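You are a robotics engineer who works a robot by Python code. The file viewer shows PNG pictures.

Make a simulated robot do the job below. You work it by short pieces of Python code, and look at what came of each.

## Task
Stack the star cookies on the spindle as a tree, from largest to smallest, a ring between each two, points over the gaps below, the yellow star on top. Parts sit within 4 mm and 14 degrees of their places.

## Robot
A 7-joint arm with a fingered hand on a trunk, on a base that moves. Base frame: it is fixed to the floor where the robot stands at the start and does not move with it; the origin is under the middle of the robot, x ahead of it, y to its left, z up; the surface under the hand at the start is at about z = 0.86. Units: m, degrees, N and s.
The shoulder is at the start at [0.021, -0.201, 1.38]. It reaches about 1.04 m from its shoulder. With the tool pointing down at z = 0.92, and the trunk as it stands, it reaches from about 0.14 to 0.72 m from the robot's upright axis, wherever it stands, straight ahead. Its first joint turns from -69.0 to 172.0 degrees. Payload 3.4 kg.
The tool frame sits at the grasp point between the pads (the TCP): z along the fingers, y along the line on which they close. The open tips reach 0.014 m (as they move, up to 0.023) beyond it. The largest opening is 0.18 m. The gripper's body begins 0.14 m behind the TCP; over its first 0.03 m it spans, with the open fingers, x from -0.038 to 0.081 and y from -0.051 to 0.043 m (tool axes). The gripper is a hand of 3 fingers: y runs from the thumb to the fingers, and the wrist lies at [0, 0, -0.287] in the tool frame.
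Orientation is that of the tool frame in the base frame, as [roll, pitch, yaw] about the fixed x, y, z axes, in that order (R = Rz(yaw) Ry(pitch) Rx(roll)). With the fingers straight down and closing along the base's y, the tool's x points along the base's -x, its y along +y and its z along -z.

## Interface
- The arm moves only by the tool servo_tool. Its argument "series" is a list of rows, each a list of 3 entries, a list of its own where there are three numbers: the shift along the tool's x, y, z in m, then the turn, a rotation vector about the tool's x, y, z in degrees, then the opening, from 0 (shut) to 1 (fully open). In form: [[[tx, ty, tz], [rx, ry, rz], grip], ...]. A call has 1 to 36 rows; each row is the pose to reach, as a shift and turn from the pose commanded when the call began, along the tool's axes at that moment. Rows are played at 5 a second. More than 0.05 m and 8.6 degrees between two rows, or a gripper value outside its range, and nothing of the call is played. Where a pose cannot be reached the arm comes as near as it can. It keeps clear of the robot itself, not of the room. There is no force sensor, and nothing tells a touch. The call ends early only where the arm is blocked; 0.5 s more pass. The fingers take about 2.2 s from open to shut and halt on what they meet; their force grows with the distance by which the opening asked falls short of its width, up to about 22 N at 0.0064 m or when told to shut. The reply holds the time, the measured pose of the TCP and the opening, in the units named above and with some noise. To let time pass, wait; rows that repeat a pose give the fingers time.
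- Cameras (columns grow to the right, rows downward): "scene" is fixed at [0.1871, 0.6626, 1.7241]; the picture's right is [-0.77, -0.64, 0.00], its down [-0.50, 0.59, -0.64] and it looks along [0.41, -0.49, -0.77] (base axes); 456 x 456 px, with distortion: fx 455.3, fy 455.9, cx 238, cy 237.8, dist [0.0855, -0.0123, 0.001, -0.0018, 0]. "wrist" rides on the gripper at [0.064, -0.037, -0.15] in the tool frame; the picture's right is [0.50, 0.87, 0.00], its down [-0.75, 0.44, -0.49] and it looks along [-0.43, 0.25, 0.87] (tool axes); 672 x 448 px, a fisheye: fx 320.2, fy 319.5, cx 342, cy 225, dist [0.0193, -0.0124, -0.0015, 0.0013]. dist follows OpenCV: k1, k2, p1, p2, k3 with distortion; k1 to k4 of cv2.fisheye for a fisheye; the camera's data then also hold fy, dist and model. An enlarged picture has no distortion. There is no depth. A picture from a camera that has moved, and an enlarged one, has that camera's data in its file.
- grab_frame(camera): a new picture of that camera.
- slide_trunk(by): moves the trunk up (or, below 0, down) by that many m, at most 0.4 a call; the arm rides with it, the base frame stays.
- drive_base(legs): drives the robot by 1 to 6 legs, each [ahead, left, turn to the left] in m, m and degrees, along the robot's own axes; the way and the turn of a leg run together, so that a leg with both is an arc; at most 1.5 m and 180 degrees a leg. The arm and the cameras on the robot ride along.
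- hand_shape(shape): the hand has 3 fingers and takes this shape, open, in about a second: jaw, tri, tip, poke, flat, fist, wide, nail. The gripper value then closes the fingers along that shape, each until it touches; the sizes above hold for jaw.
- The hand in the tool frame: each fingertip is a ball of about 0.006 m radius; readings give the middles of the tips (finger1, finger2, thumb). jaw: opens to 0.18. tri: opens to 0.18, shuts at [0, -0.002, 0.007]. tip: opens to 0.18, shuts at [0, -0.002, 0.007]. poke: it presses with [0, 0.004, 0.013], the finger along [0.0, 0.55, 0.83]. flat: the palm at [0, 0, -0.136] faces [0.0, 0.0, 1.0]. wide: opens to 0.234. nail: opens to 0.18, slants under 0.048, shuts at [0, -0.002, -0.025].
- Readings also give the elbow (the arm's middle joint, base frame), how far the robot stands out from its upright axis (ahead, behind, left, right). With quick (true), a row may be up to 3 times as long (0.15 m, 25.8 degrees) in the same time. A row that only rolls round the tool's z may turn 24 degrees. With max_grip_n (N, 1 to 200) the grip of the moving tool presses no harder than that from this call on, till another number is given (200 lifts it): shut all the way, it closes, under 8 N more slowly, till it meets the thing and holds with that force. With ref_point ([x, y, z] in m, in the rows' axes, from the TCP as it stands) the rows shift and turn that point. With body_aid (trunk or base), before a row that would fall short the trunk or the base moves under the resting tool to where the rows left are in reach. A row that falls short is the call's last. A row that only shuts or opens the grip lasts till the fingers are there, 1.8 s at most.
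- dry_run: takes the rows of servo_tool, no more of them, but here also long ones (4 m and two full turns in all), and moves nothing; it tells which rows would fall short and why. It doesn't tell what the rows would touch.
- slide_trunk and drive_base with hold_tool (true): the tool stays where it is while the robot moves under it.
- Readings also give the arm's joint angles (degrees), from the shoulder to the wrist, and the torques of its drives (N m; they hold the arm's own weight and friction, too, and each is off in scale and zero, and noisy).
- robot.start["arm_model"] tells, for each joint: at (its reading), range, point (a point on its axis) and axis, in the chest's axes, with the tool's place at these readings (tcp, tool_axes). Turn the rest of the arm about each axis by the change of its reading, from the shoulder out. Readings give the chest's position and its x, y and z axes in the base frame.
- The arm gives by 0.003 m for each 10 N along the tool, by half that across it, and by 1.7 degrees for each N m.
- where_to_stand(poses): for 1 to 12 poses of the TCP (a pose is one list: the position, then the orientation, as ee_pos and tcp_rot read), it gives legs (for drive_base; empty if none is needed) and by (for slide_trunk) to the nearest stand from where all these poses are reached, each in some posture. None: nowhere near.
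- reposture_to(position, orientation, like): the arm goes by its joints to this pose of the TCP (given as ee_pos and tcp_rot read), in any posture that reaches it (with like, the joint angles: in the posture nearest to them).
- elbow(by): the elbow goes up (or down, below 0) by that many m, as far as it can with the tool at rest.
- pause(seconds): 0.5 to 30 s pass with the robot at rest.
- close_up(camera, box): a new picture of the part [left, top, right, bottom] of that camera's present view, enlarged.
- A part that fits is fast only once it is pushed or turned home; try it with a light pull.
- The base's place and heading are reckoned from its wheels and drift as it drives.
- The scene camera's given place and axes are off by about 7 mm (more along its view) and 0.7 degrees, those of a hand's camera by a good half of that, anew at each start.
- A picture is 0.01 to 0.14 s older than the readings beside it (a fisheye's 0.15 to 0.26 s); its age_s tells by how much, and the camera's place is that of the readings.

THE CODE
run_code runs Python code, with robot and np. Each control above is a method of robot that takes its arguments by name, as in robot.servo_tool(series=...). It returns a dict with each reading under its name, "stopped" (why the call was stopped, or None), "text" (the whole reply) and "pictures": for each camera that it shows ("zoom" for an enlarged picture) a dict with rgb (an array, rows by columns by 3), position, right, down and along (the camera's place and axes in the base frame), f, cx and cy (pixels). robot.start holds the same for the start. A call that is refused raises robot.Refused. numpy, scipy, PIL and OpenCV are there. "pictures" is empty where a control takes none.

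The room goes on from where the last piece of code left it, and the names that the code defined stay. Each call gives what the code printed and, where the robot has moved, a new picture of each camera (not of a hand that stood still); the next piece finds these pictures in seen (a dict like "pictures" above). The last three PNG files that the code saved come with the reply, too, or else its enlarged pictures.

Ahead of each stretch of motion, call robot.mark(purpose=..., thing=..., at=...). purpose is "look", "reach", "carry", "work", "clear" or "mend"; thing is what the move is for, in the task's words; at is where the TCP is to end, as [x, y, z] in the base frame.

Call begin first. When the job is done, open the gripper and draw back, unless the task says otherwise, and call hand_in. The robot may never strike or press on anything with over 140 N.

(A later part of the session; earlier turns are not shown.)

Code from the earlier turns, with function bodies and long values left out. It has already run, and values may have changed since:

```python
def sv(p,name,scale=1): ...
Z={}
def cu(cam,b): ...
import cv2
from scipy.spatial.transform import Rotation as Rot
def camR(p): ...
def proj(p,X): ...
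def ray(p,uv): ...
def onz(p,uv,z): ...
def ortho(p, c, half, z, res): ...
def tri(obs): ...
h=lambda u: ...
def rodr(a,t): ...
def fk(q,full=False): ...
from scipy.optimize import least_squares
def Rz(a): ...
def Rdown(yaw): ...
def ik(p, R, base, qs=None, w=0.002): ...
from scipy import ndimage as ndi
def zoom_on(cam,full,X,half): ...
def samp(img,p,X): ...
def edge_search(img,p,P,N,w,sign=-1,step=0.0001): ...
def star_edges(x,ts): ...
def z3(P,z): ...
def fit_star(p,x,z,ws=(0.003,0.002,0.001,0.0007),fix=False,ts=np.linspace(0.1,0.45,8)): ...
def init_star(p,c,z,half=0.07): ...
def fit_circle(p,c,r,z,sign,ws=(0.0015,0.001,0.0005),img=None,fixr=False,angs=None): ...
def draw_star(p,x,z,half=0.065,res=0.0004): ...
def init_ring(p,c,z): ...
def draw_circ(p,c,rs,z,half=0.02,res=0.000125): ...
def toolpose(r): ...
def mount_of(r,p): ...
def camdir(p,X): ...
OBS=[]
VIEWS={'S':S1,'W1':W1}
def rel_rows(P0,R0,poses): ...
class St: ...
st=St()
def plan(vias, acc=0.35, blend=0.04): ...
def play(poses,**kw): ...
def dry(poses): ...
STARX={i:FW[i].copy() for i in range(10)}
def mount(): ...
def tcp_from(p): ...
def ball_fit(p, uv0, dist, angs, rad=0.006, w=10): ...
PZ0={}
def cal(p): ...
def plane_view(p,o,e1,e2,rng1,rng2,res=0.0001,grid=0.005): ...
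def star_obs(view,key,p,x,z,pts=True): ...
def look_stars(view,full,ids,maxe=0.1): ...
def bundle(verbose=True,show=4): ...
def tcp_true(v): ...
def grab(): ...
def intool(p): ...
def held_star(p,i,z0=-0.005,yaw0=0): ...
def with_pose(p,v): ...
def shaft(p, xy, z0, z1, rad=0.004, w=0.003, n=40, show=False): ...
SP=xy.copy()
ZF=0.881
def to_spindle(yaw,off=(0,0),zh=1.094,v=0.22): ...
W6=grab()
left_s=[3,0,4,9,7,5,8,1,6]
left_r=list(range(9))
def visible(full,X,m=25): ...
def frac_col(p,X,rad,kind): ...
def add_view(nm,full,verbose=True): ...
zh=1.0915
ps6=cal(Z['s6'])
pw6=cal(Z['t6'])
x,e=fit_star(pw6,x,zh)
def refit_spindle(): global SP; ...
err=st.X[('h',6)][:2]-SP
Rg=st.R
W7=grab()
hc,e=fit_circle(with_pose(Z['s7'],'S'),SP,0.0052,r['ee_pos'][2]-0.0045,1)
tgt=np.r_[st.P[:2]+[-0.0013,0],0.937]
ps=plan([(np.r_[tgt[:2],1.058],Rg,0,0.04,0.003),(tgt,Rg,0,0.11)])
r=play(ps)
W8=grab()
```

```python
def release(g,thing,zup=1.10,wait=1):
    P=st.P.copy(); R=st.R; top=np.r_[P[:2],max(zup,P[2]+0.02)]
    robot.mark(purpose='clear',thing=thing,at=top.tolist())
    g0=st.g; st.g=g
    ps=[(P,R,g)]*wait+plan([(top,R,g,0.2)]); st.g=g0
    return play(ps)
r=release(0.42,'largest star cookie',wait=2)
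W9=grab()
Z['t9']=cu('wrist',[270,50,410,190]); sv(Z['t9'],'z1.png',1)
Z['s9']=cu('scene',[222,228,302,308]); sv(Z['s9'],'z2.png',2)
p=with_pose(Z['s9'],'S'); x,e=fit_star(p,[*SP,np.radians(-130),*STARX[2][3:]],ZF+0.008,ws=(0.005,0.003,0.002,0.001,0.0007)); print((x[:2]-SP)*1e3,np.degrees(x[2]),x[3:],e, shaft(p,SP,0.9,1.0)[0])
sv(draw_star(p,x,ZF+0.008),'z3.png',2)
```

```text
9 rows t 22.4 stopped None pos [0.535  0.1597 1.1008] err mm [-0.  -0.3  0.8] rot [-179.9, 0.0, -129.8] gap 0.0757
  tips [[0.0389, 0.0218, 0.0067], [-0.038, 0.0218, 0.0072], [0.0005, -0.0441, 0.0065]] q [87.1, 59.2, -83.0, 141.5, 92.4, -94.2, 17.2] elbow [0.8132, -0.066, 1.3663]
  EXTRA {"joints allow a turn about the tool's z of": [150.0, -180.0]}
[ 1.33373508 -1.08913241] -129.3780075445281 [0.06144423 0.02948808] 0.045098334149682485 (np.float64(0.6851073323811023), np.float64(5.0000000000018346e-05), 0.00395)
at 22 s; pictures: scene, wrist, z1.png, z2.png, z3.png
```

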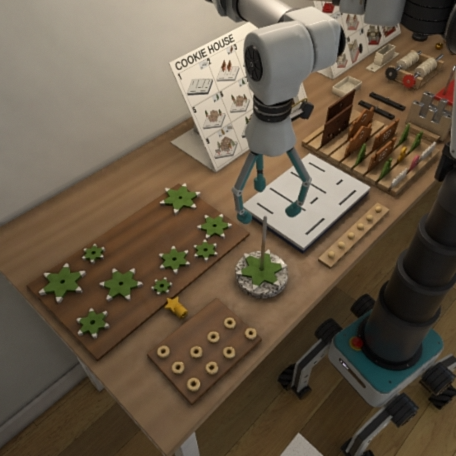

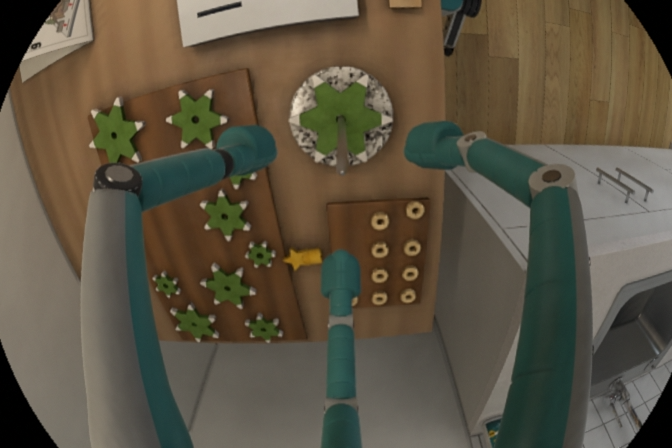

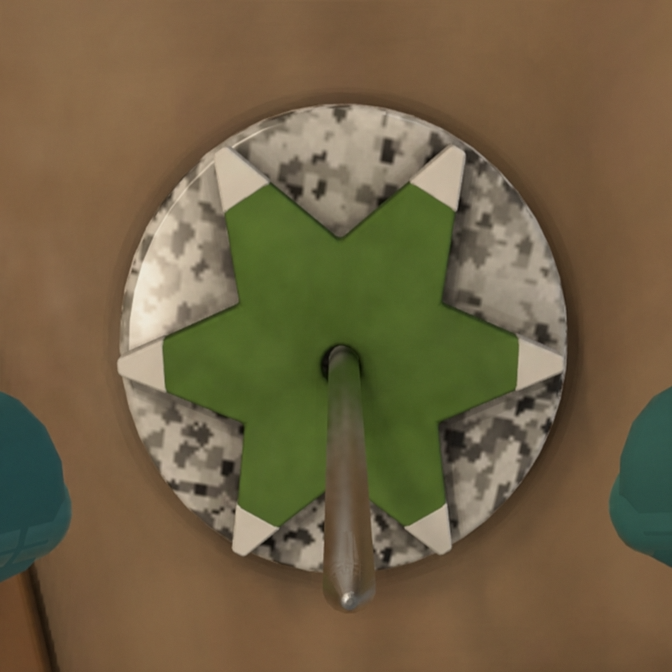

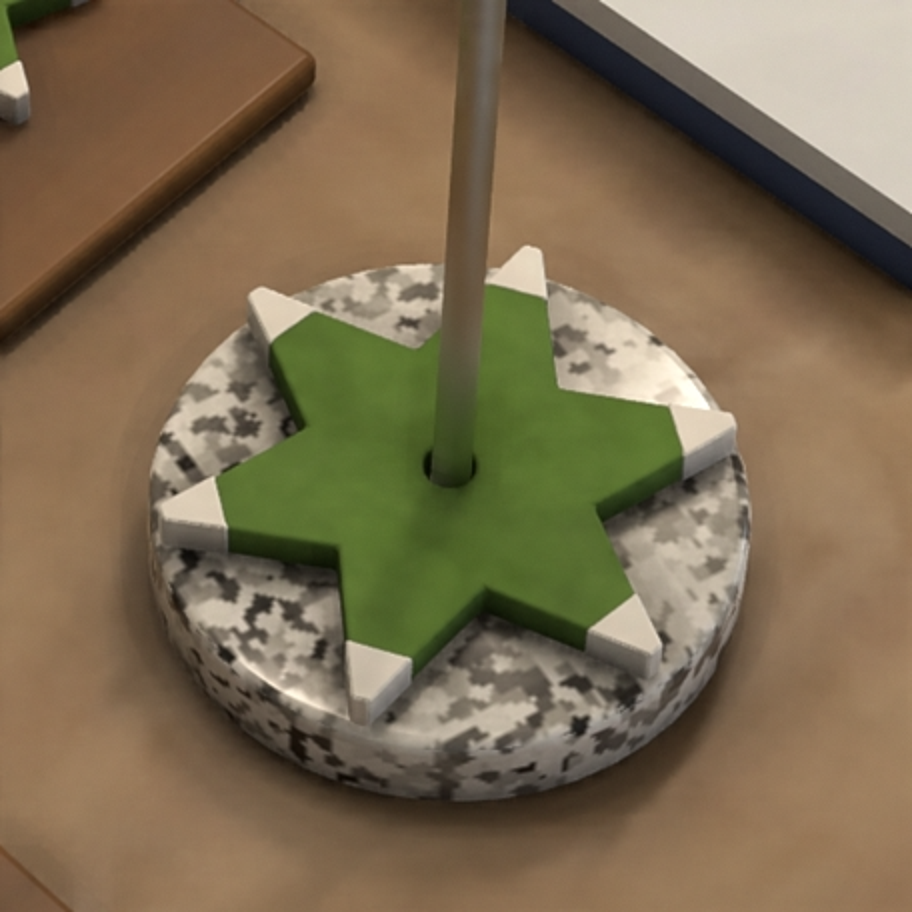

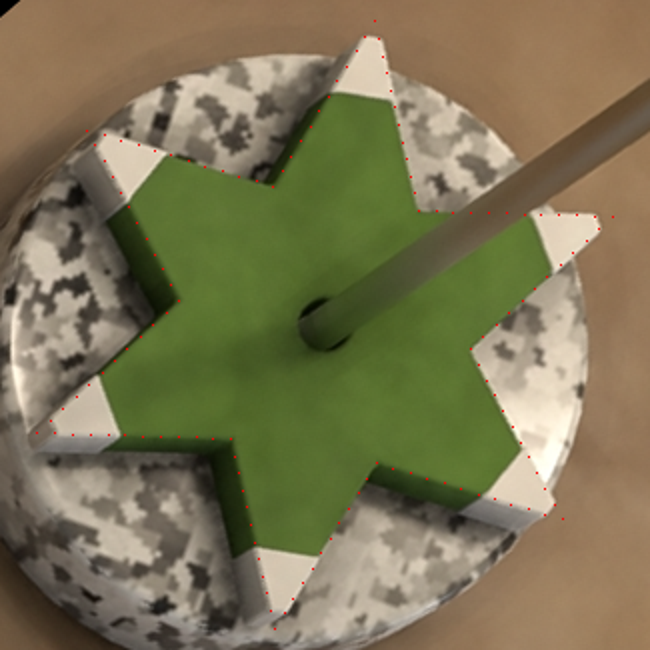

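```python
placed=[np.degrees(x[2])]
add_view('W9',W9)
p=with_pose(Z['s9'],'S'); OBS.append(('S',('p',0),camdir(p,[*x[:2],ZF+0.008]))); pw=cal(Z['t9']); xw,e=fit_star(pw,x,ZF+0.008); print(np.degrees(xw[2]),e); OBS.append(('W9',('p',0),camdir(pw,[*xw[:2],ZF+0.008]))); PZ0[('p',0)]=0.889
OBS.append(('W9',('tip',0),ray(Z['t9'],(348.5,602))@camR(Z['t9']))); OBS.append(('S',('tip',0),ray(Z['sp'],h((483.5,94)))@camR(Z['sp']))); PZ0[('tip',0)]=1.068
bundle(show=2); refit_spindle(); print(SP,st.X[('tip',0)],st.X[('p',0)],tcp_true('W9')[0])
def scene_full():
    return with_pose(robot.grab_frame(camera='scene')['pictures']['scene'],'S')
def check_part(kind,i):
    S=scene_full(); X=st.X[(kind,i)]
    if kind=='r':
        p=with_pose(zoom_on('scene',S,X,0.03),'S'); c=init_ring(p,X[:2],st.zr); x,e=fit_circle(p,c,0.012,st.zr,-1,ws=(0.001,0.0005,0.0004)); ok=e<0.05 and abs(x[2]-0.012)<0.0003
    else:
        p=with_pose(zoom_on('scene',S,X,0.06),'S'); x,e=fit_star(p,np.r_[X[:2],STARX[i][2:]],st.zs); ok=e<0.12 and abs(x[4]/STARX[i][4]-1)<0.03 and abs(x[2]-STARX[i][2])<0.02
    d=(x[:2]-X[:2])*1e3; print('check',kind,i,d.round(2),round(e,3),ok); st.chk=p
    return ok and np.abs(d).max()<1.0
HC=np.array([0.002,0,0]); BIAS=np.array([0.0018,0,0])
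def reach(X,yaw,g,thing,zg=0.8845,go=True,bias=None):
    R=Rdown(yaw); tgt=np.r_[X[:2],zg]-R@HC+(BIAS if bias is None else bias); P=st.P.copy(); d=tgt[:2]-P[:2]; L=np.linalg.norm(d); d/=L
    Rm=Rot.from_rotvec(0.3*Rot.from_matrix(R@st.R.T).as_rotvec()).as_matrix()@st.R
    ps=plan([(np.r_[P[:2]+d*0.08,P[2]],Rm,0.6*st.g+0.4*g,0.22,0.04),(tgt+[0,0,0.06],R,g,0.22,0.035),(tgt+[0,0,0.015],R,g,0.1,0),(tgt,R,g,0.04)])
    t=dry(ps)
    if not go or 'every row' not in t: print(t); return ps
    robot.mark(purpose='reach',thing=thing,at=tgt.tolist()); return play(ps)
def ring_in_hand(p,z0=-0.005):
    q=intool(p); z=z0; o=q['position']; c=init_ring(q,np.array([0.002,0.]),z); x=np.r_[c,0.012]
    for k in range(3):
        x,e=fit_circle(q,x[:2],0.012,z,-1,ws=(0.0012,0.0006,0.0004)); s=0.012/x[2]; z=o[2]+(z-o[2])*s; x[:2]=o[:2]+(x[:2]-o[:2])*s
    return x[:2],z,e,draw_circ(q,x[:2],[0.012],z,half=0.03,res=0.0001)
if check_part('r',8):
    r=reach(st.X[('r',8)],-160,0.2,'ring 1')
    Z['g']=cu('wrist',[285,135,395,245]); c,z,e,im=ring_in_hand(Z['g']); print('ring in tool',c*1e3,z,e,r['joint torques']); sv(Z['g'],'z1.png'); sv(im,'z2.png')
    Z['gs']=zoom_on('scene',scene_full(),st.X[('r',8)],0.03); sv(Z['gs'],'z3.png',1.5)
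```

```text
W9 [('s', 3, [0.9, -0.8]), ('s', 0, [0.7, 0.0]), ('s', 4, [0.6, 0.1]), ('s', 9, [0.4, -0.5]), ('s', 7, [0.5, -0.2]), ('s', 5, [0.6, 0.3]), ('s', 1, [1.0, -0.0]), ('s', 6, [0.5, 0.1]), ('r', 1, [0.1, 0.7]), ('r', 2, [0.0, 0.9]), ('r', 3, [0.0, 0.7]), ('r', 4, [-0.1, 0.7]), ('r', 5, [0.1, 0.5]), ('r', 6, [-0.2, 0.7]), ('r', 7, [-0.1, 0.5]), ('r', 8, [-0.3, 0.6])]
-129.50240801309687 0.04835932251673089
rms 0.44 max 3.3
scene [ 3.  -3.8 -1. ] [0.18 0.44 0.43] wrist [0.4 5.4 3. ] [0.4 0.3 1.2] [0.09 0.34 0.14] [0.06 0.08 0.12]
z stars, rings [0.8804 0.8795] [1. 1.]
view res [('W6', [-0.2, 0.5, 0.8], [0.05, 0.03, 0.11]), ('W9', [-0.1, 0.1, -1.2], [0.05, -0.05, 0.05])]
[0.5321859  0.15820862] [0.53217478 0.15836944 1.06741824] [0.53288913 0.15786312 0.89054311] [0.53455048 0.15987327 1.1001839 ]
check r 8 [-0.02 -0.01] 0.012 True
12 rows t 25.3 stopped None pos [0.4589 0.2949 0.8849] err mm [-0.9  0.3  0.4] rot [179.8, -0.3, -160.0] gap 0.0371
  tips [[0.0207, 0.0116, 0.007], [-0.021, 0.0117, 0.008], [-0.0003, -0.0246, 0.0068]] q [70.0, 34.3, -96.6, 109.4, 67.9, -79.1, 43.2] elbow [0.7232, 0.0502, 1.2519]
  EXTRA {"joints allow a turn about the tool's z of": [150.0, -220.0]}
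ring in tool [ 2.38923549 -0.34121523] -0.0070934195743835304 0.017523871194272605 [20.22, -0.13, 7.35, 2.76, -0.58, 0.08, 0.37]
at 25 s; pictures: scene, wrist, z1.png, z2.png, z3.png
```

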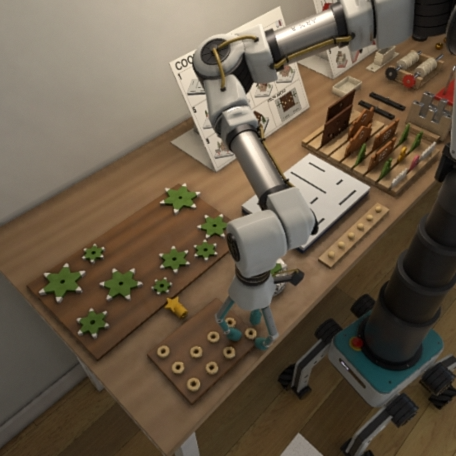

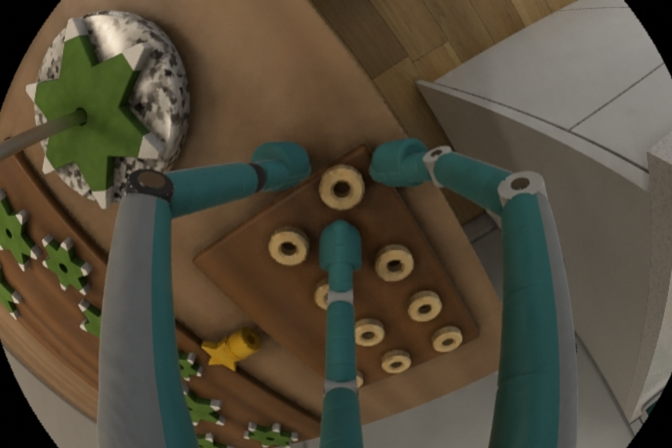

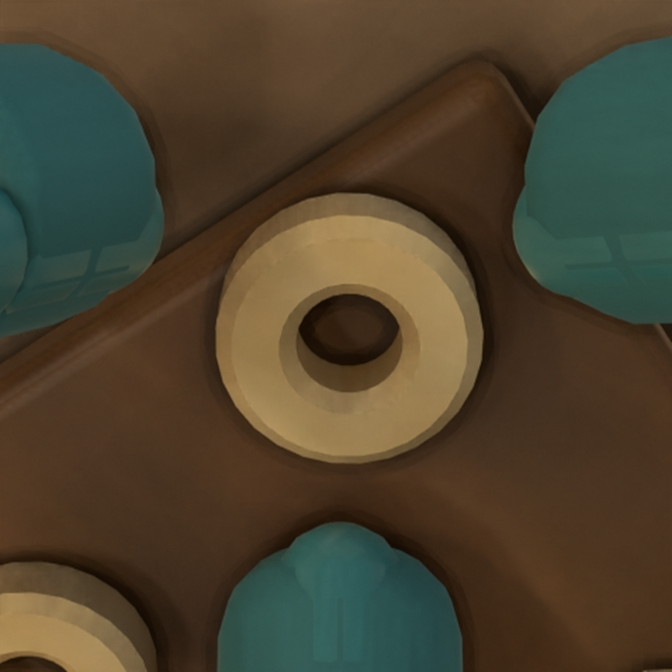

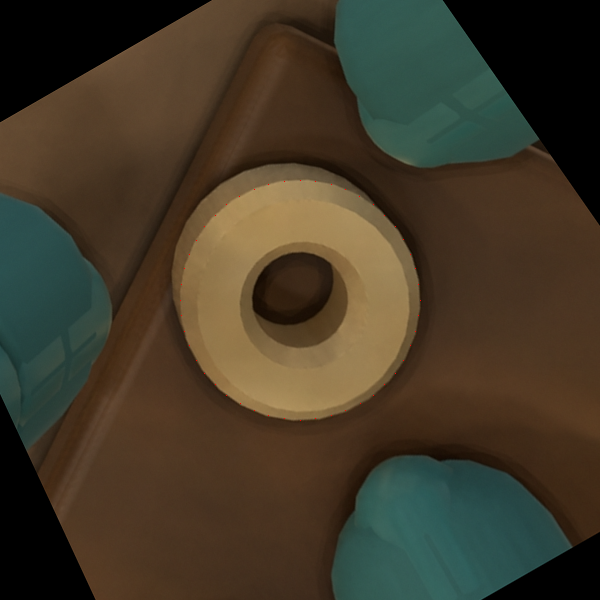

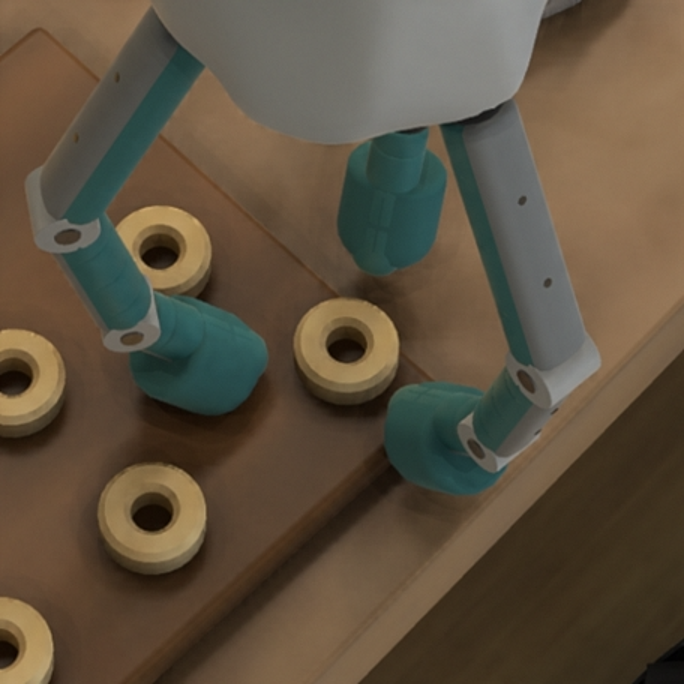

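```python
ZT=1.0675; ZH=1.090
def carry(yaw,thing,dz=-0.0007,dxy=(0,0),off=(0.001,0.0005),v=0.22):
    P=st.P+np.r_[dxy,dz]; R=st.R; Rp=Rdown(yaw); tgt=np.r_[SP+np.array(off),ZH]-Rp@HC
    ps=[(P,R,st.g),(P,R,0.0)] if (abs(dz)>2e-4 or np.abs(dxy).max()>2e-4) else [(P,R,0.0)]
    keep=(st.P,st.g); st.P=P; st.g=0.0
    d=P[:2]-tgt[:2]; L=np.linalg.norm(d); d/=L
    Rm=Rot.from_rotvec(0.8*Rot.from_matrix(Rp@R.T).as_rotvec()).as_matrix()@R
    ps+=plan([(P+[0,0,0.05],R,0,0.10,0.03),(np.r_[tgt[:2]+d*min(0.11,L*0.7),ZH+0.03],Rm,0,v,0.05),(tgt+[0,0,0.028],Rp,0,0.14,0.02),(tgt,Rp,0,0.05)])
    st.P,st.g=keep
    t=dry(ps)
    if 'every row' not in t: print(t); return None
    robot.mark(purpose='carry',thing=thing,at=tgt.tolist()); return play(ps,max_grip_n=8)
NV=[10]
def hover(kind,i):
    # where is the held part's hole against the spindle's axis?
    W=grab(); NV[0]+=1; nm='W%d'%NV[0]
    zw=cu('wrist',[285,135,395,245] if kind=='r' else [230,80,450,300])
    if kind=='r': c,z,e,im=ring_in_hand(zw); yaw=0
    else: x,z,e=held_star(zw,i,-0.004); c=x[:2]; yaw=np.degrees(x[2]); im=draw_star(intool(zw),x,z,res=0.00022)
    dcam=camdir(intool(zw),np.r_[c,z]); dist=np.linalg.norm(np.r_[c,z]-intool(zw)['position'])
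    n0=len(OBS); n=add_view(nm,W,False); new=OBS[n0:]; del OBS[n0:]; del VIEWS[nm]
    cf=cal(W); o0,R0=cf['position'],camR(cf)
    def f(y):
        R=Rot.from_rotvec(y[3:]).as_matrix()@R0; o=o0+y[:3]+0.15*np.cross(y[3:],[0,0,1]); out=[y[:3]/0.001,y[3:]/0.0015]
        for _,k,d in new: q=(st.X[k]-o)@R; out.append((q-d*np.linalg.norm(q))/0.00015)
        return np.concatenate(out)
    s=least_squares(f,np.zeros(6),loss='soft_l1',x_scale=1e-3); y=s.x; R=Rot.from_rotvec(y[3:]).as_matrix()@R0; o=o0+y[:3]+0.15*np.cross(y[3:],[0,0,1])
    Hw=o+R@dcam*dist; st.cams[nm]=(o,R)
    zs_=with_pose(cu('scene',[228,172,304,248]),'S')
    c0=onz(zs_,proj(zs_,Hw),Hw[2])[:2]
    hc,e2=(fit_circle(zs_,c0,0.012,Hw[2],-1,ws=(0.0015,0.0008,0.0004),img=ndi.gaussian_filter(zs_['rgb'][...,0].astype(float)-zs_['rgb'][...,2],0.8)) if kind=='r' else fit_circle(zs_,c0,0.0052,Hw[2],1,ws=(0.002,0.001,0.0005)))
    pw=with_pose(zw,nm); Ht,res=tri([(zs_,proj(zs_,np.r_[hc[:2],Hw[2]])),(pw,proj(pw,Hw))])
    sh=shaft(zs_,SP,1.00,1.03)[0]
    print('in tool',(c*1e3).round(2),'z',round(z*1e3,1),'yaw',round(yaw,1),'e',round(e,3),'| landmarks',n,'rms',np.sqrt(np.mean(s.fun**2)).round(2))
    print('wrist err',((Hw[:2]-SP)*1e3).round(2),'z',Hw[2].round(4),'| scene err',((hc[:2]-SP)*1e3).round(2),'r',round(hc[2]*1e3,2),round(e2,3),'| tri',((Ht[:2]-SP)*1e3).round(2),Ht[2].round(4),np.round(np.array(res)*1e3,2),'| shaft',round(sh[1]*1e3,2))
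    a=cv2.resize(im,(600,600)); b=draw_circ(zs_,hc[:2],[hc[2]],Hw[2],half=0.03,res=0.0001); sv(np.hstack([a,b]),'z1.png')
    st.hv=dict(Hw=Hw,Ht=Ht,z=z,yaw=yaw); return Ht[:2]-SP
left_r.remove(8)
r=carry(-145,'ring 1'); err=hover('r',8)
```

```text
15 rows t 29.5 stopped None pos [0.5353 0.1606 1.0897] err mm [ 0.5  0.7 -0.3] rot [-179.7, -0.2, -144.8] gap 0.0193
  tips [[0.0139, 0.0094, 0.0073], [-0.0124, 0.0078, 0.0059], [-0.0002, -0.0131, 0.0061]] q [83.7, 59.0, -83.3, 141.4, 89.1, -93.7, 32.0] elbow [0.8166, -0.0708, 1.3612]
  EXTRA {"joints allow a turn about the tool's z of": [140.0, -200.0]}
in tool [ 1.02 -0.4 ] z -11.7 yaw 0 e 0.028 | landmarks 16 rms 0.48
wrist err [1.53 1.79] z 1.0811 | scene err [2.1  0.88] r 12.83 0.038 | tri [1.52 1.52] 1.0819 [0.16 0.16] | shaft 0.05
at 30 s; pictures: scene, wrist, z1.png
```

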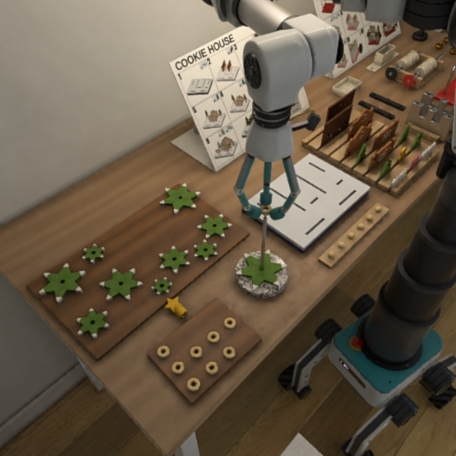

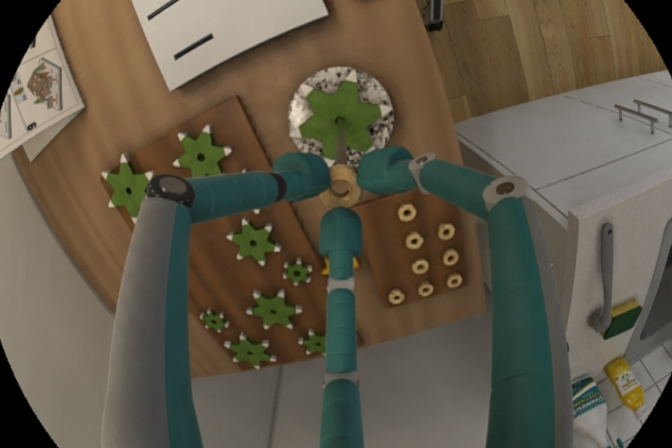

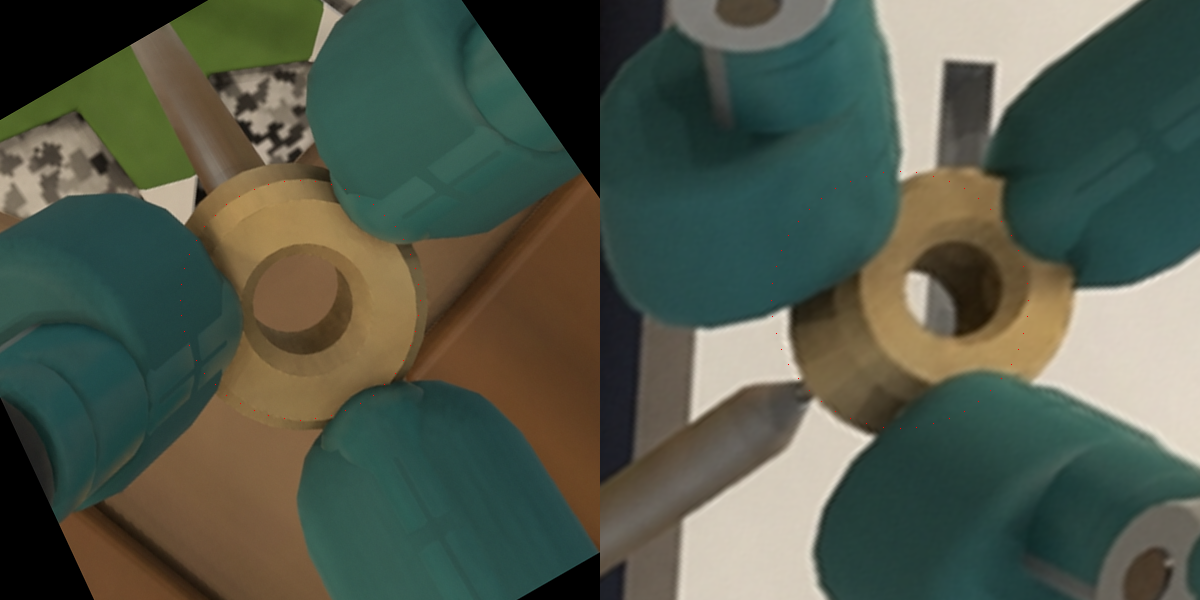

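```python
zw=cu('wrist',[300,145,384,229]); zs_=with_pose(cu('scene',[228,172,304,248]),'S')
sv(np.hstack([zw['rgb'],Z['g']['rgb']]),'z2.png'); sv(zs_['rgb'][120:330,120:330],'z3.png',4)
for p,z in ((Z['g'],-0.0071),(zw,-0.004)):
    q=intool(p)
    for r0 in (0.0047,):
        x,e=fit_circle(q,[0.002,0],r0,z,1,ws=(0.001,0.0006,0.0003)); print(x*1e3,e)
sv(draw_circ(q,x[:2],[x[2],0.012],z,half=0.02,res=0.00005),'z1.png')
```

```text
[ 2.45697585 -0.39277014  4.78011314] 0.005975237400204607
[1.49482532 0.23626422 5.02549154] 0.026740253596846265
at 30 s; pictures: z2.png, z3.png, z1.png
```

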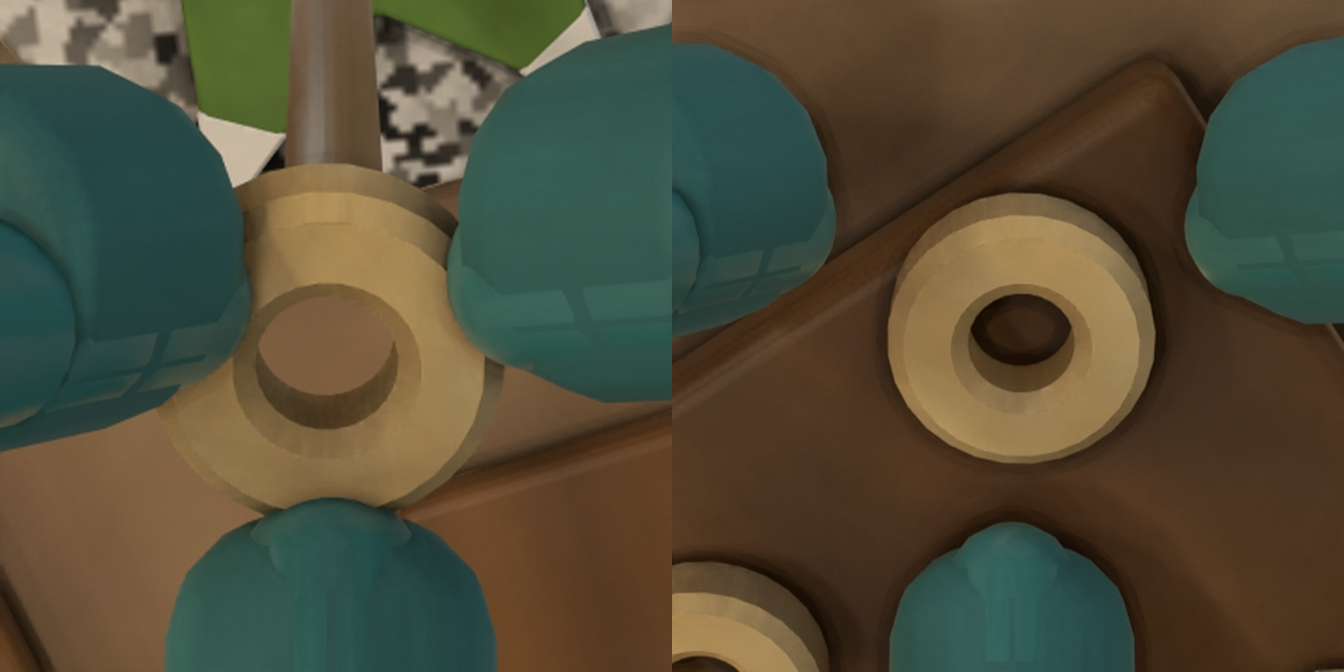

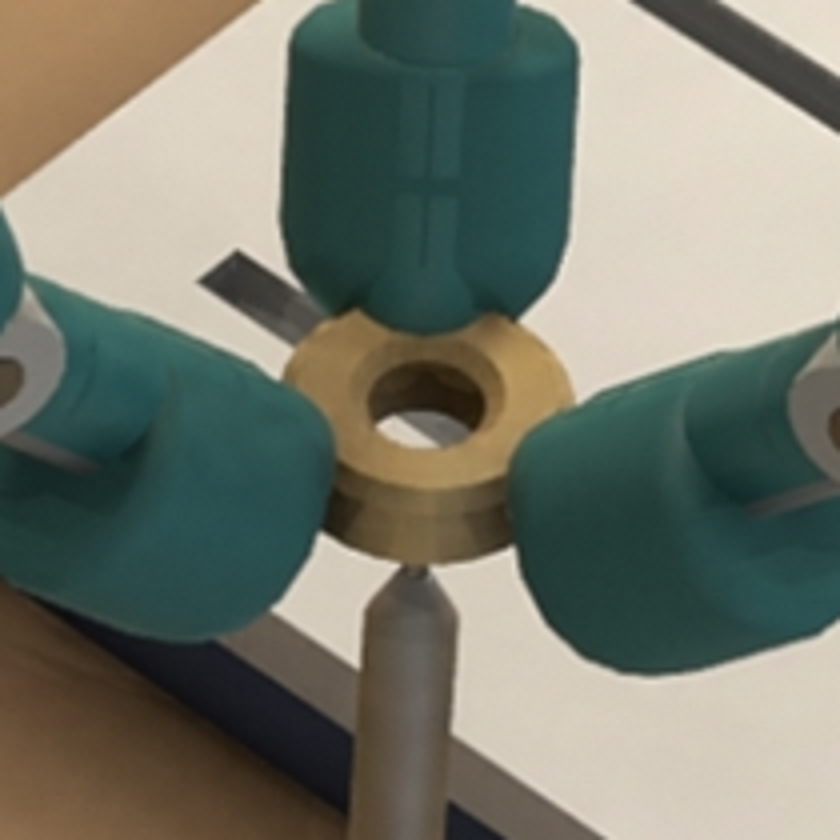

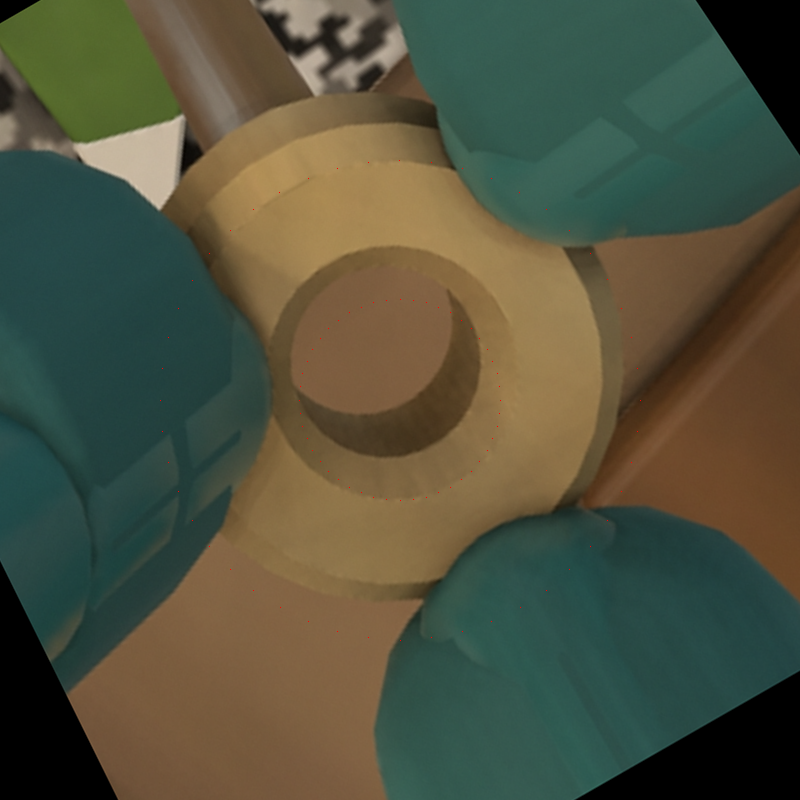

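```python
def gradmag(p,s=1.2):
    a=p['rgb'].astype(float); return np.sqrt(sum(ndi.gaussian_filter(a[...,c],s,order=(0,1))**2+ndi.gaussian_filter(a[...,c],s,order=(1,0))**2 for c in range(3)))
AN=np.linspace(0,2*np.pi,90,endpoint=False); CS=np.c_[np.cos(AN),np.sin(AN),0*AN]
def circ_score(p,G,c,r):
    uv=proj(p,np.asarray(c)[...,None,:]+r*CS); return np.sqrt(ndi.map_coordinates(G,[uv[...,1],uv[...,0]],order=1,mode='nearest')).mean(-1)
from scipy.optimize import minimize
def best_circle(p,c,r,G=None,rng=0.003,free=False):
    G=gradmag(p) if G is None else G; a=np.arange(-rng,rng+1e-9,0.00015); C=np.stack(np.broadcast_arrays(c[0]+a[:,None],c[1]+a[None,:],c[2]),-1)
    sc=circ_score(p,G,C,r); c0=C[np.unravel_index(sc.argmax(),sc.shape)]
    s=minimize(lambda y:-circ_score(p,G,np.r_[y[:2]*1e-3,c[2]],y[2]*1e-3 if free else r),np.r_[c0[:2],r]*1e3,method='Nelder-Mead',options=dict(xatol=0.005,fatol=1e-4,initial_simplex=np.r_[c0[:2],r]*1e3+np.vstack([np.zeros(3),np.eye(3)*0.1])))
    return np.r_[s.x[:2]*1e-3,c[2]],(s.x[2]*1e-3 if free else r),-s.fun
q=intool(Z['g'])
for r0 in (0.00478,0.0063,0.0104,0.012): c,rr,sc=best_circle(q,[0.0024,-0.0003,-0.0071],r0,rng=0.0015,free=True); print('board',(c*1e3).round(2),round(rr*1e3,2),round(sc,2))
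q=intool(zw)
for r0 in (0.00478,0.0063,0.0104,0.012): c,rr,sc=best_circle(q,[0.0024,-0.0003,-0.0071],r0,rng=0.0015,free=True); print('held',(c*1e3).round(2),round(rr*1e3,2),round(sc,2))
pw=with_pose(zw,'W11'); c,rr,sc=best_circle(q,[0.0024,-0.0003,-0.0071],0.00478,rng=0.0015,free=True); uvw=proj(q,c)
cs,rs,sc=best_circle(zs_,[SP[0]+0.0015,SP[1]+0.0015,1.085],0.00478,rng=0.004,free=True); print(cs,rs,sc)
Ht,res=tri([(zs_,proj(zs_,cs)),(pw,uvw)]); print((Ht[:2]-SP)*1e3,Ht[2],res,tcp_true('W11')[0])
sv(np.hstack([draw_circ(q,c[:2],[rr],c[2],half=0.015,res=0.00005),draw_circ(zs_,cs[:2],[rs],cs[2],half=0.015,res=0.00005)]),'z1.png')
```

```text
board [ 2.46 -0.39 -7.1 ] 4.78 5.01
board [ 1.9  -0.73 -7.1 ] 6.35 2.92
board [ 1.9  -0.73 -7.1 ] 10.6 2.97
board [ 2.46 -0.39 -7.1 ] 12.0 5.01
held [ 2.25  0.28 -7.1 ] 4.85 3.21
held [ 1.72 -0.05 -7.1 ] 6.44 2.76
held [ 1.71 -0.01 -7.1 ] 10.76 2.33
held [ 2.27  0.31 -7.1 ] 12.16 2.01
[0.53319556 0.15676892 1.085     ] 0.004739338072846712 5.277008110914985
[4.24748004e-01 1.67179154e-04] 1.0868364245659243 [0.00031851916963847137, 0.0003185191696385711] [0.53480449 0.16033791 1.09278696]
at 30 s; pictures: z1.png
```

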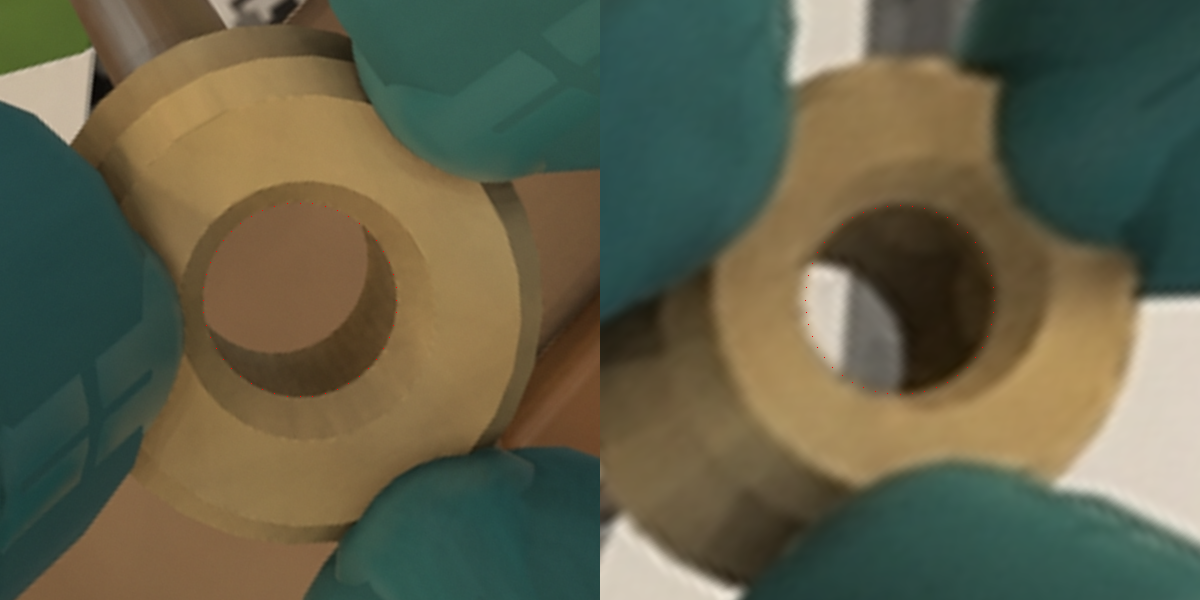

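```python
def ring_in_hand(p,z0=-0.006,rng=0.003):
    q=intool(p); G=gradmag(q); o=q['position']; c,rr,sc=best_circle(q,[0.002,0,z0],0.00478,G,rng=rng,free=True)
    top=c.copy(); top[:2]+=-(o[:2]-c[:2])*0.0014/0.155
    c1,r1,_=best_circle(q,top,0.00635*rr/0.00478,G,rng=0.0003,free=True); c2,r2,_=best_circle(q,c,0.012*rr/0.00478,G,rng=0.0003,free=True)
    s=np.median([0.00478/rr,0.00635/r1,0.012/r2]); X=o+(c-o)*s
    return X[:2],X[2],sc,draw_circ(q,X[:2],[0.00478,0.012],X[2],half=0.03,res=0.0001)
def pnp(W):
    NV[0]+=1; nm='W%d'%NV[0]
    n0=len(OBS); n=add_view(nm,W,False); new=OBS[n0:]; del OBS[n0:]; del VIEWS[nm]
    cf=cal(W); o0,R0=cf['position'],camR(cf)
    def f(y):
        R=Rot.from_rotvec(y[3:]).as_matrix()@R0; o=o0+y[:3]+0.15*np.cross(y[3:],[0,0,1]); out=[y[:3]/0.001,y[3:]/0.0015]
        for _,k,d in new: q=(st.X[k]-o)@R; out.append((q-d*np.linalg.norm(q))/0.00015)
        return np.concatenate(out)
    s=least_squares(f,np.zeros(6),loss='soft_l1',x_scale=1e-3); y=s.x
    st.cams[nm]=(o0+y[:3]+0.15*np.cross(y[3:],[0,0,1]),Rot.from_rotvec(y[3:]).as_matrix()@R0)
    return nm,n,np.sqrt(np.mean(s.fun**2))
def hover(kind,i):
    W=grab(); zw=cu('wrist',[290,140,390,240] if kind=='r' else [230,80,450,300])
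    if kind=='r': c,z,e,im=ring_in_hand(zw); yaw=0
    else: x,z,e=held_star(zw,i,-0.004); c=x[:2]; yaw=np.degrees(x[2]); im=draw_star(intool(zw),x,z,res=0.00022)
    dcam=camdir(intool(zw),np.r_[c,z]); dist=np.linalg.norm(np.r_[c,z]-intool(zw)['position'])
    nm,n,rms=pnp(W); o,R=st.cams[nm]; Hw=o+R@dcam*dist
    zs_=with_pose(cu('scene',[228,172,304,248]),'S')
    hc,rs,e2=best_circle(zs_,Hw,0.00478 if kind=='r' else 0.0052,rng=0.003,free=True)
    pw=with_pose(zw,nm); Ht,res=tri([(zs_,proj(zs_,hc)),(pw,proj(pw,Hw))])
    sh=shaft(zs_,SP,1.02,1.045)[0]; pw2=with_pose(cu('wrist',[290,90,390,190]),nm); sh2=shaft(pw2,SP,max(st.top+0.004,0.9),max(st.top+0.02,0.92) if kind=='s' else max(1.02,st.top+0.012))[0]
    print('in tool',(c*1e3).round(2),'z',round(z*1e3,1),'yaw',round(yaw,1),'e',round(e,3),'| landmarks',n,'rms',round(rms,2),'tcp',tcp_true(nm)[0].round(4))
    print('wrist err',((Hw[:2]-SP)*1e3).round(2),'z',Hw[2].round(4),'| scene err',((hc[:2]-SP)*1e3).round(2),'r',round(rs*1e3,2),round(e2,1),'| tri',((Ht[:2]-SP)*1e3).round(2),Ht[2].round(4),np.round(np.array(res)*1e3,2),'| shaft',round(sh[1]*1e3,2),round(sh2[1]*1e3,2),round(sh2[0],2))
    a=cv2.resize(im,(600,600)); b=draw_circ(zs_,hc[:2],[rs],Hw[2],half=0.03,res=0.0001); sv(np.hstack([a,b]),'z1.png')
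    st.hv=dict(Hw=Hw,Ht=Ht,z=z,yaw=yaw,res=max(res),dzc=Ht[2]-st.P[2]); return Ht[:2]-SP
def thread(err,zend,thing,gain=0.75,dyaw=0):
    tgt=np.r_[st.P[:2]-gain*np.array(err),zend]; R=Rz(dyaw)@st.R; v=[(np.r_[tgt[:2],1.083],R,0,0.04,0.003)]
    if zend<1.045: v+=[(np.r_[tgt[:2],1.060],R,0,0.045,0),(np.r_[tgt[:2],zend+0.008],R,0,0.12,0)]
    v+=[(tgt,R,0,0.04)]
    ps=plan(v); t=dry(ps)
    if 'every row' not in t: print(t); return None
    robot.mark(purpose='carry',thing=thing,at=tgt.tolist()); r=play(ps); print('  torques',r['joint torques']); return r
def look_stack(name='z2.png'):
    a=cu('scene',[215,205,315,305]); b=cu('wrist',[270,60,410,200]); sv(np.hstack([cv2.resize(a['rgb'],(672,672),interpolation=cv2.INTER_CUBIC),b['rgb']]),name); return with_pose(a,'S'),b
st.top=0.8905
r=thread([0.0004,0.0],0.937,'ring 1')
sv(cu('wrist',[270,120,410,260]),'z1.png')
if r['stopped'] is None and abs(r['ee_pos'][2]-0.937)<0.003:
    r=release(0.19,'ring 1',wait=2); a,b=look_stack()
```

```text
11 rows t 32.2 stopped None pos [0.5343 0.1597 0.9387] err mm [-0.2 -0.2  1.7] rot [-179.7, -0.2, -144.8] gap 0.0192
  tips [[0.013, 0.0099, 0.0067], [-0.0124, 0.0078, 0.0059], [-0.0002, -0.0131, 0.0061]] q [67.3, 56.8, -94.6, 134.9, 64.4, -82.8, 30.1] elbow [0.8073, -0.0704, 1.2898]
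  EXTRA {"joints allow a turn about the tool's z of": [160.0, -210.0]}
  torques [14.24, 2.87, 6.45, 3.97, -0.72, 0.04, 0.35]
9 rows t 35.5 stopped None pos [0.5329 0.1609 1.0999] err mm [-1.6  1.  -0.1] rot [180.0, -0.2, -144.9] gap 0.0329
  tips [[0.0206, 0.0118, 0.0071], [-0.0205, 0.0118, 0.0077], [0.0005, -0.024, 0.0082]] q [84.8, 58.8, -82.0, 141.5, 91.0, -94.4, 32.5] elbow [0.8158, -0.0695, 1.361]
  EXTRA {"joints allow a turn about the tool's z of": [140.0, -200.0]}
at 35 s; pictures: scene, wrist, z1.png, z2.png
```

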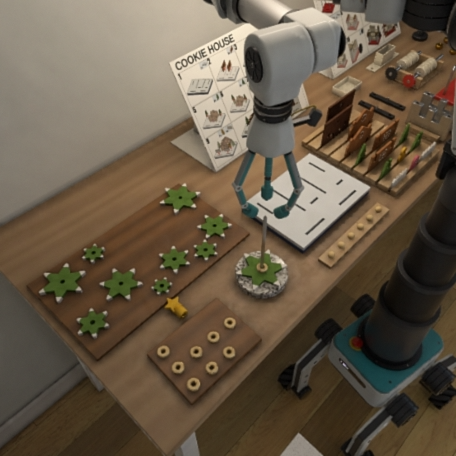

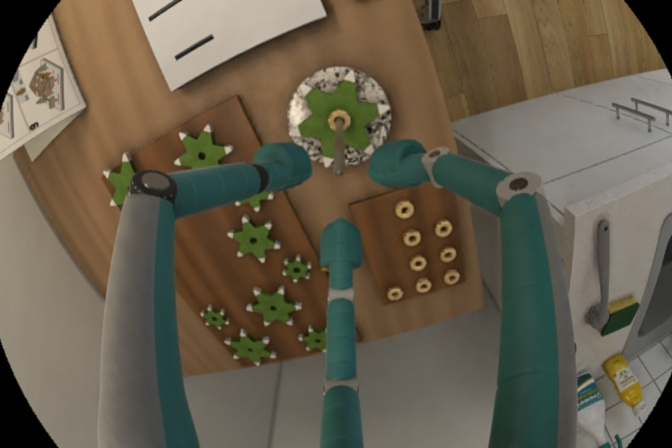

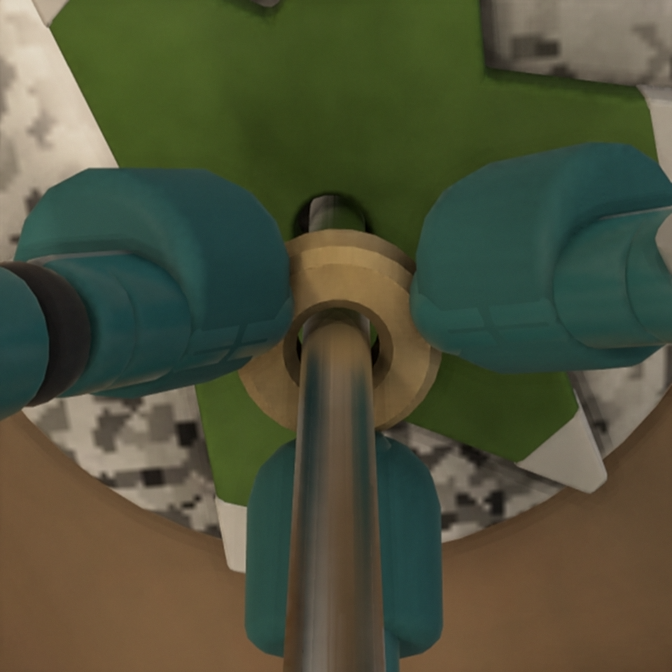

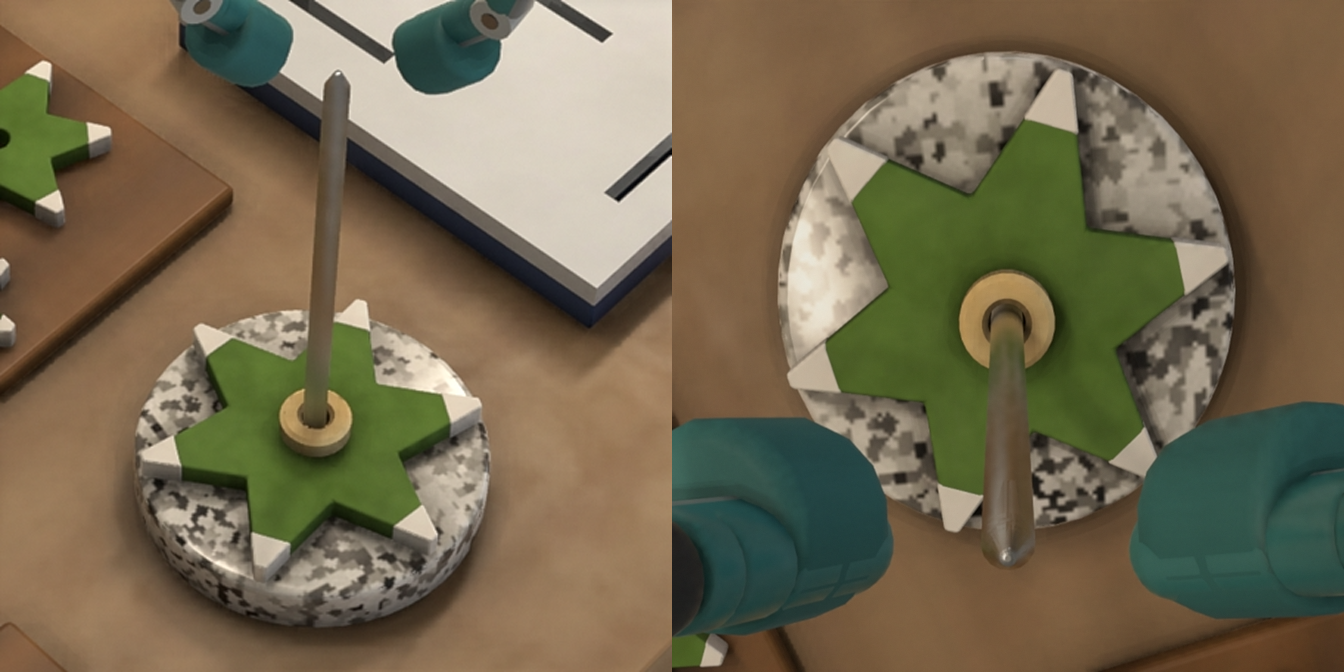

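```python
def top_ring(a,b):
    W=grab(); nm,n,rms=pnp(W); pw=with_pose(b,nm); z=st.top+0.007
    c1,r1,s1=best_circle(pw,[*SP,z],0.012,rng=0.002,free=True); c2,r2,s2=best_circle(a,[*SP,z],0.012,rng=0.003,free=False)
    X,res=tri([(pw,proj(pw,c1)),(a,proj(a,c2))]); print('ring wall top',((X[:2]-SP)*1e3).round(2),X[2].round(4),'over star top',round((X[2]-st.top)*1e3,1),np.round(np.array(res)*1e3,2)); return X
X=top_ring(a,b)
def near_yaw(i,want):
    y=np.degrees(STARX[i][2]); return y+60*round((want-y)/60)
def gopen(i): return (2*STARX[i][4]+0.0166)/0.18
def at_grasp(kind,i):
    zw=cu('wrist',[280,130,400,250] if kind=='r' else [230,80,450,300])
    if kind=='r': c,z,e,im=ring_in_hand(zw,-0.0065,rng=0.004); yaw=0
    else: x,z,e=held_star(zw,i,-0.005); c=x[:2]; yaw=np.degrees(x[2]); im=draw_star(intool(zw),x,z,res=0.00022)
    print('at grasp: in tool',(c*1e3).round(2),'z',round(z*1e3,1),'yaw',round(yaw,1),'fit',round(e,3),'torques',st.last['joint torques'])
    sv(np.hstack([cv2.resize(im,(672,672)),zw['rgb']]),'z1.png')
    d=st.R@np.array([c[0]-0.002,-c[1],0]); st.ag=dict(d=d[:2],z=z,yaw=yaw,e=e); return st.ag
i=3
if check_part('s',i):
    r=reach(st.X[('s',i)],near_yaw(i,-175),gopen(i),'second star cookie',zg=0.8843); print(at_grasp('s',i))
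```

```text
ring wall top [-0.27 -0.36] 0.8985 over star top 8.0 [0.07 0.07]
check s 3 [0.   0.03] 0.047 True
14 rows t 38.7 stopped None pos [0.8423 0.104  0.886 ] err mm [-0.4 -1.1  1.7] rot [-179.9, -0.1, -179.8] gap 0.0701
  tips [[0.0363, 0.0214, 0.0073], [-0.0361, 0.0197, 0.0077], [-0.0004, -0.0419, 0.0078]] q [62.8, 81.2, -92.9, 110.3, 74.3, -63.9, 17.8] elbow [0.8374, -0.2261, 1.3411]
  EXTRA {"joints allow a turn about the tool's z of": [150.0, -190.0]}
at grasp: in tool [ 4.04 -0.67] z -4.8 yaw 0.1 fit 0.032 torques [10.79, 7.19, 7.54, 1.48, -0.57, 0.13, 0.34]
{'d': array([-0.0020417 ,  0.00066064]), 'z': np.float64(-0.004815552601258183), 'yaw': np.float64(0.1092735585860001), 'e': 0.03246100313779905}
at 39 s; pictures: scene, wrist, z1.png
```

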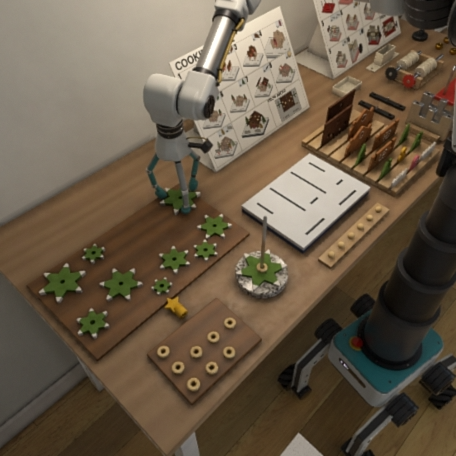

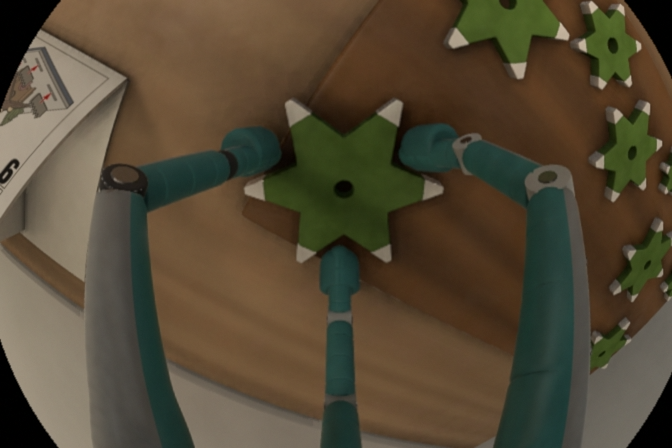

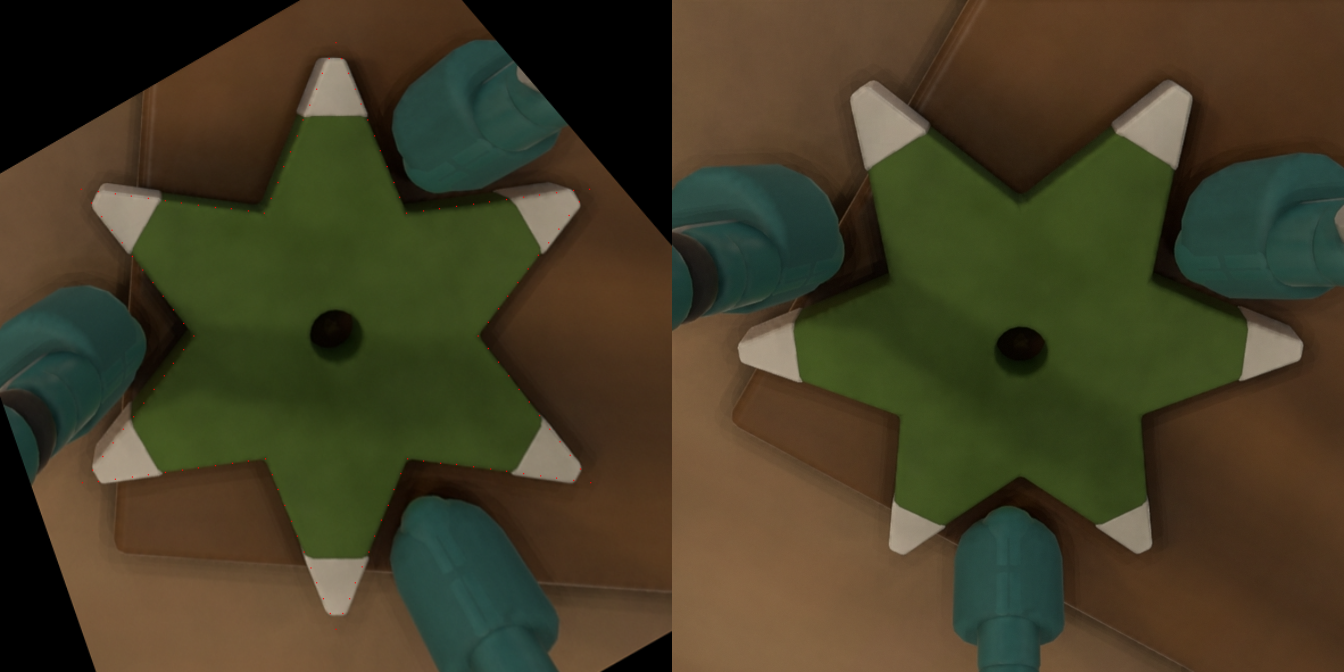

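```python
left_s.remove(3)
r=carry(placed[-1]-30,'second star cookie',dz=-0.001,dxy=st.ag['d']*0.6,off=(0.002,0.0005)); err=hover('s',3)
```

```text
17 rows t 43.2 stopped None pos [0.5344 0.1597 1.0915] err mm [-1.7  0.3  1.5] rot [-179.8, 0.1, -159.5] gap 0.0551
  tips [[0.0288, 0.0164, 0.0064], [-0.029, 0.017, 0.0068], [0.0001, -0.0327, 0.0068]] q [85.0, 59.1, -83.0, 141.5, 90.3, -93.9, 46.7] elbow [0.818, -0.0674, 1.3611]
  EXTRA {"joints allow a turn about the tool's z of": [120.0, -210.0]}
in tool [2.14 0.1 ] z -3.1 yaw -0.1 e 0.06 | landmarks 13 rms 0.44 tcp [0.535  0.1597 1.0929]
wrist err [0.84 0.6 ] z 1.0898 | scene err [0.92 1.05] r 5.3 5.0 | tri [1.05 0.76] 1.0895 [0.12 0.12] | shaft 0.1 0.1 0.72
at 43 s; pictures: scene, wrist, z1.png
```

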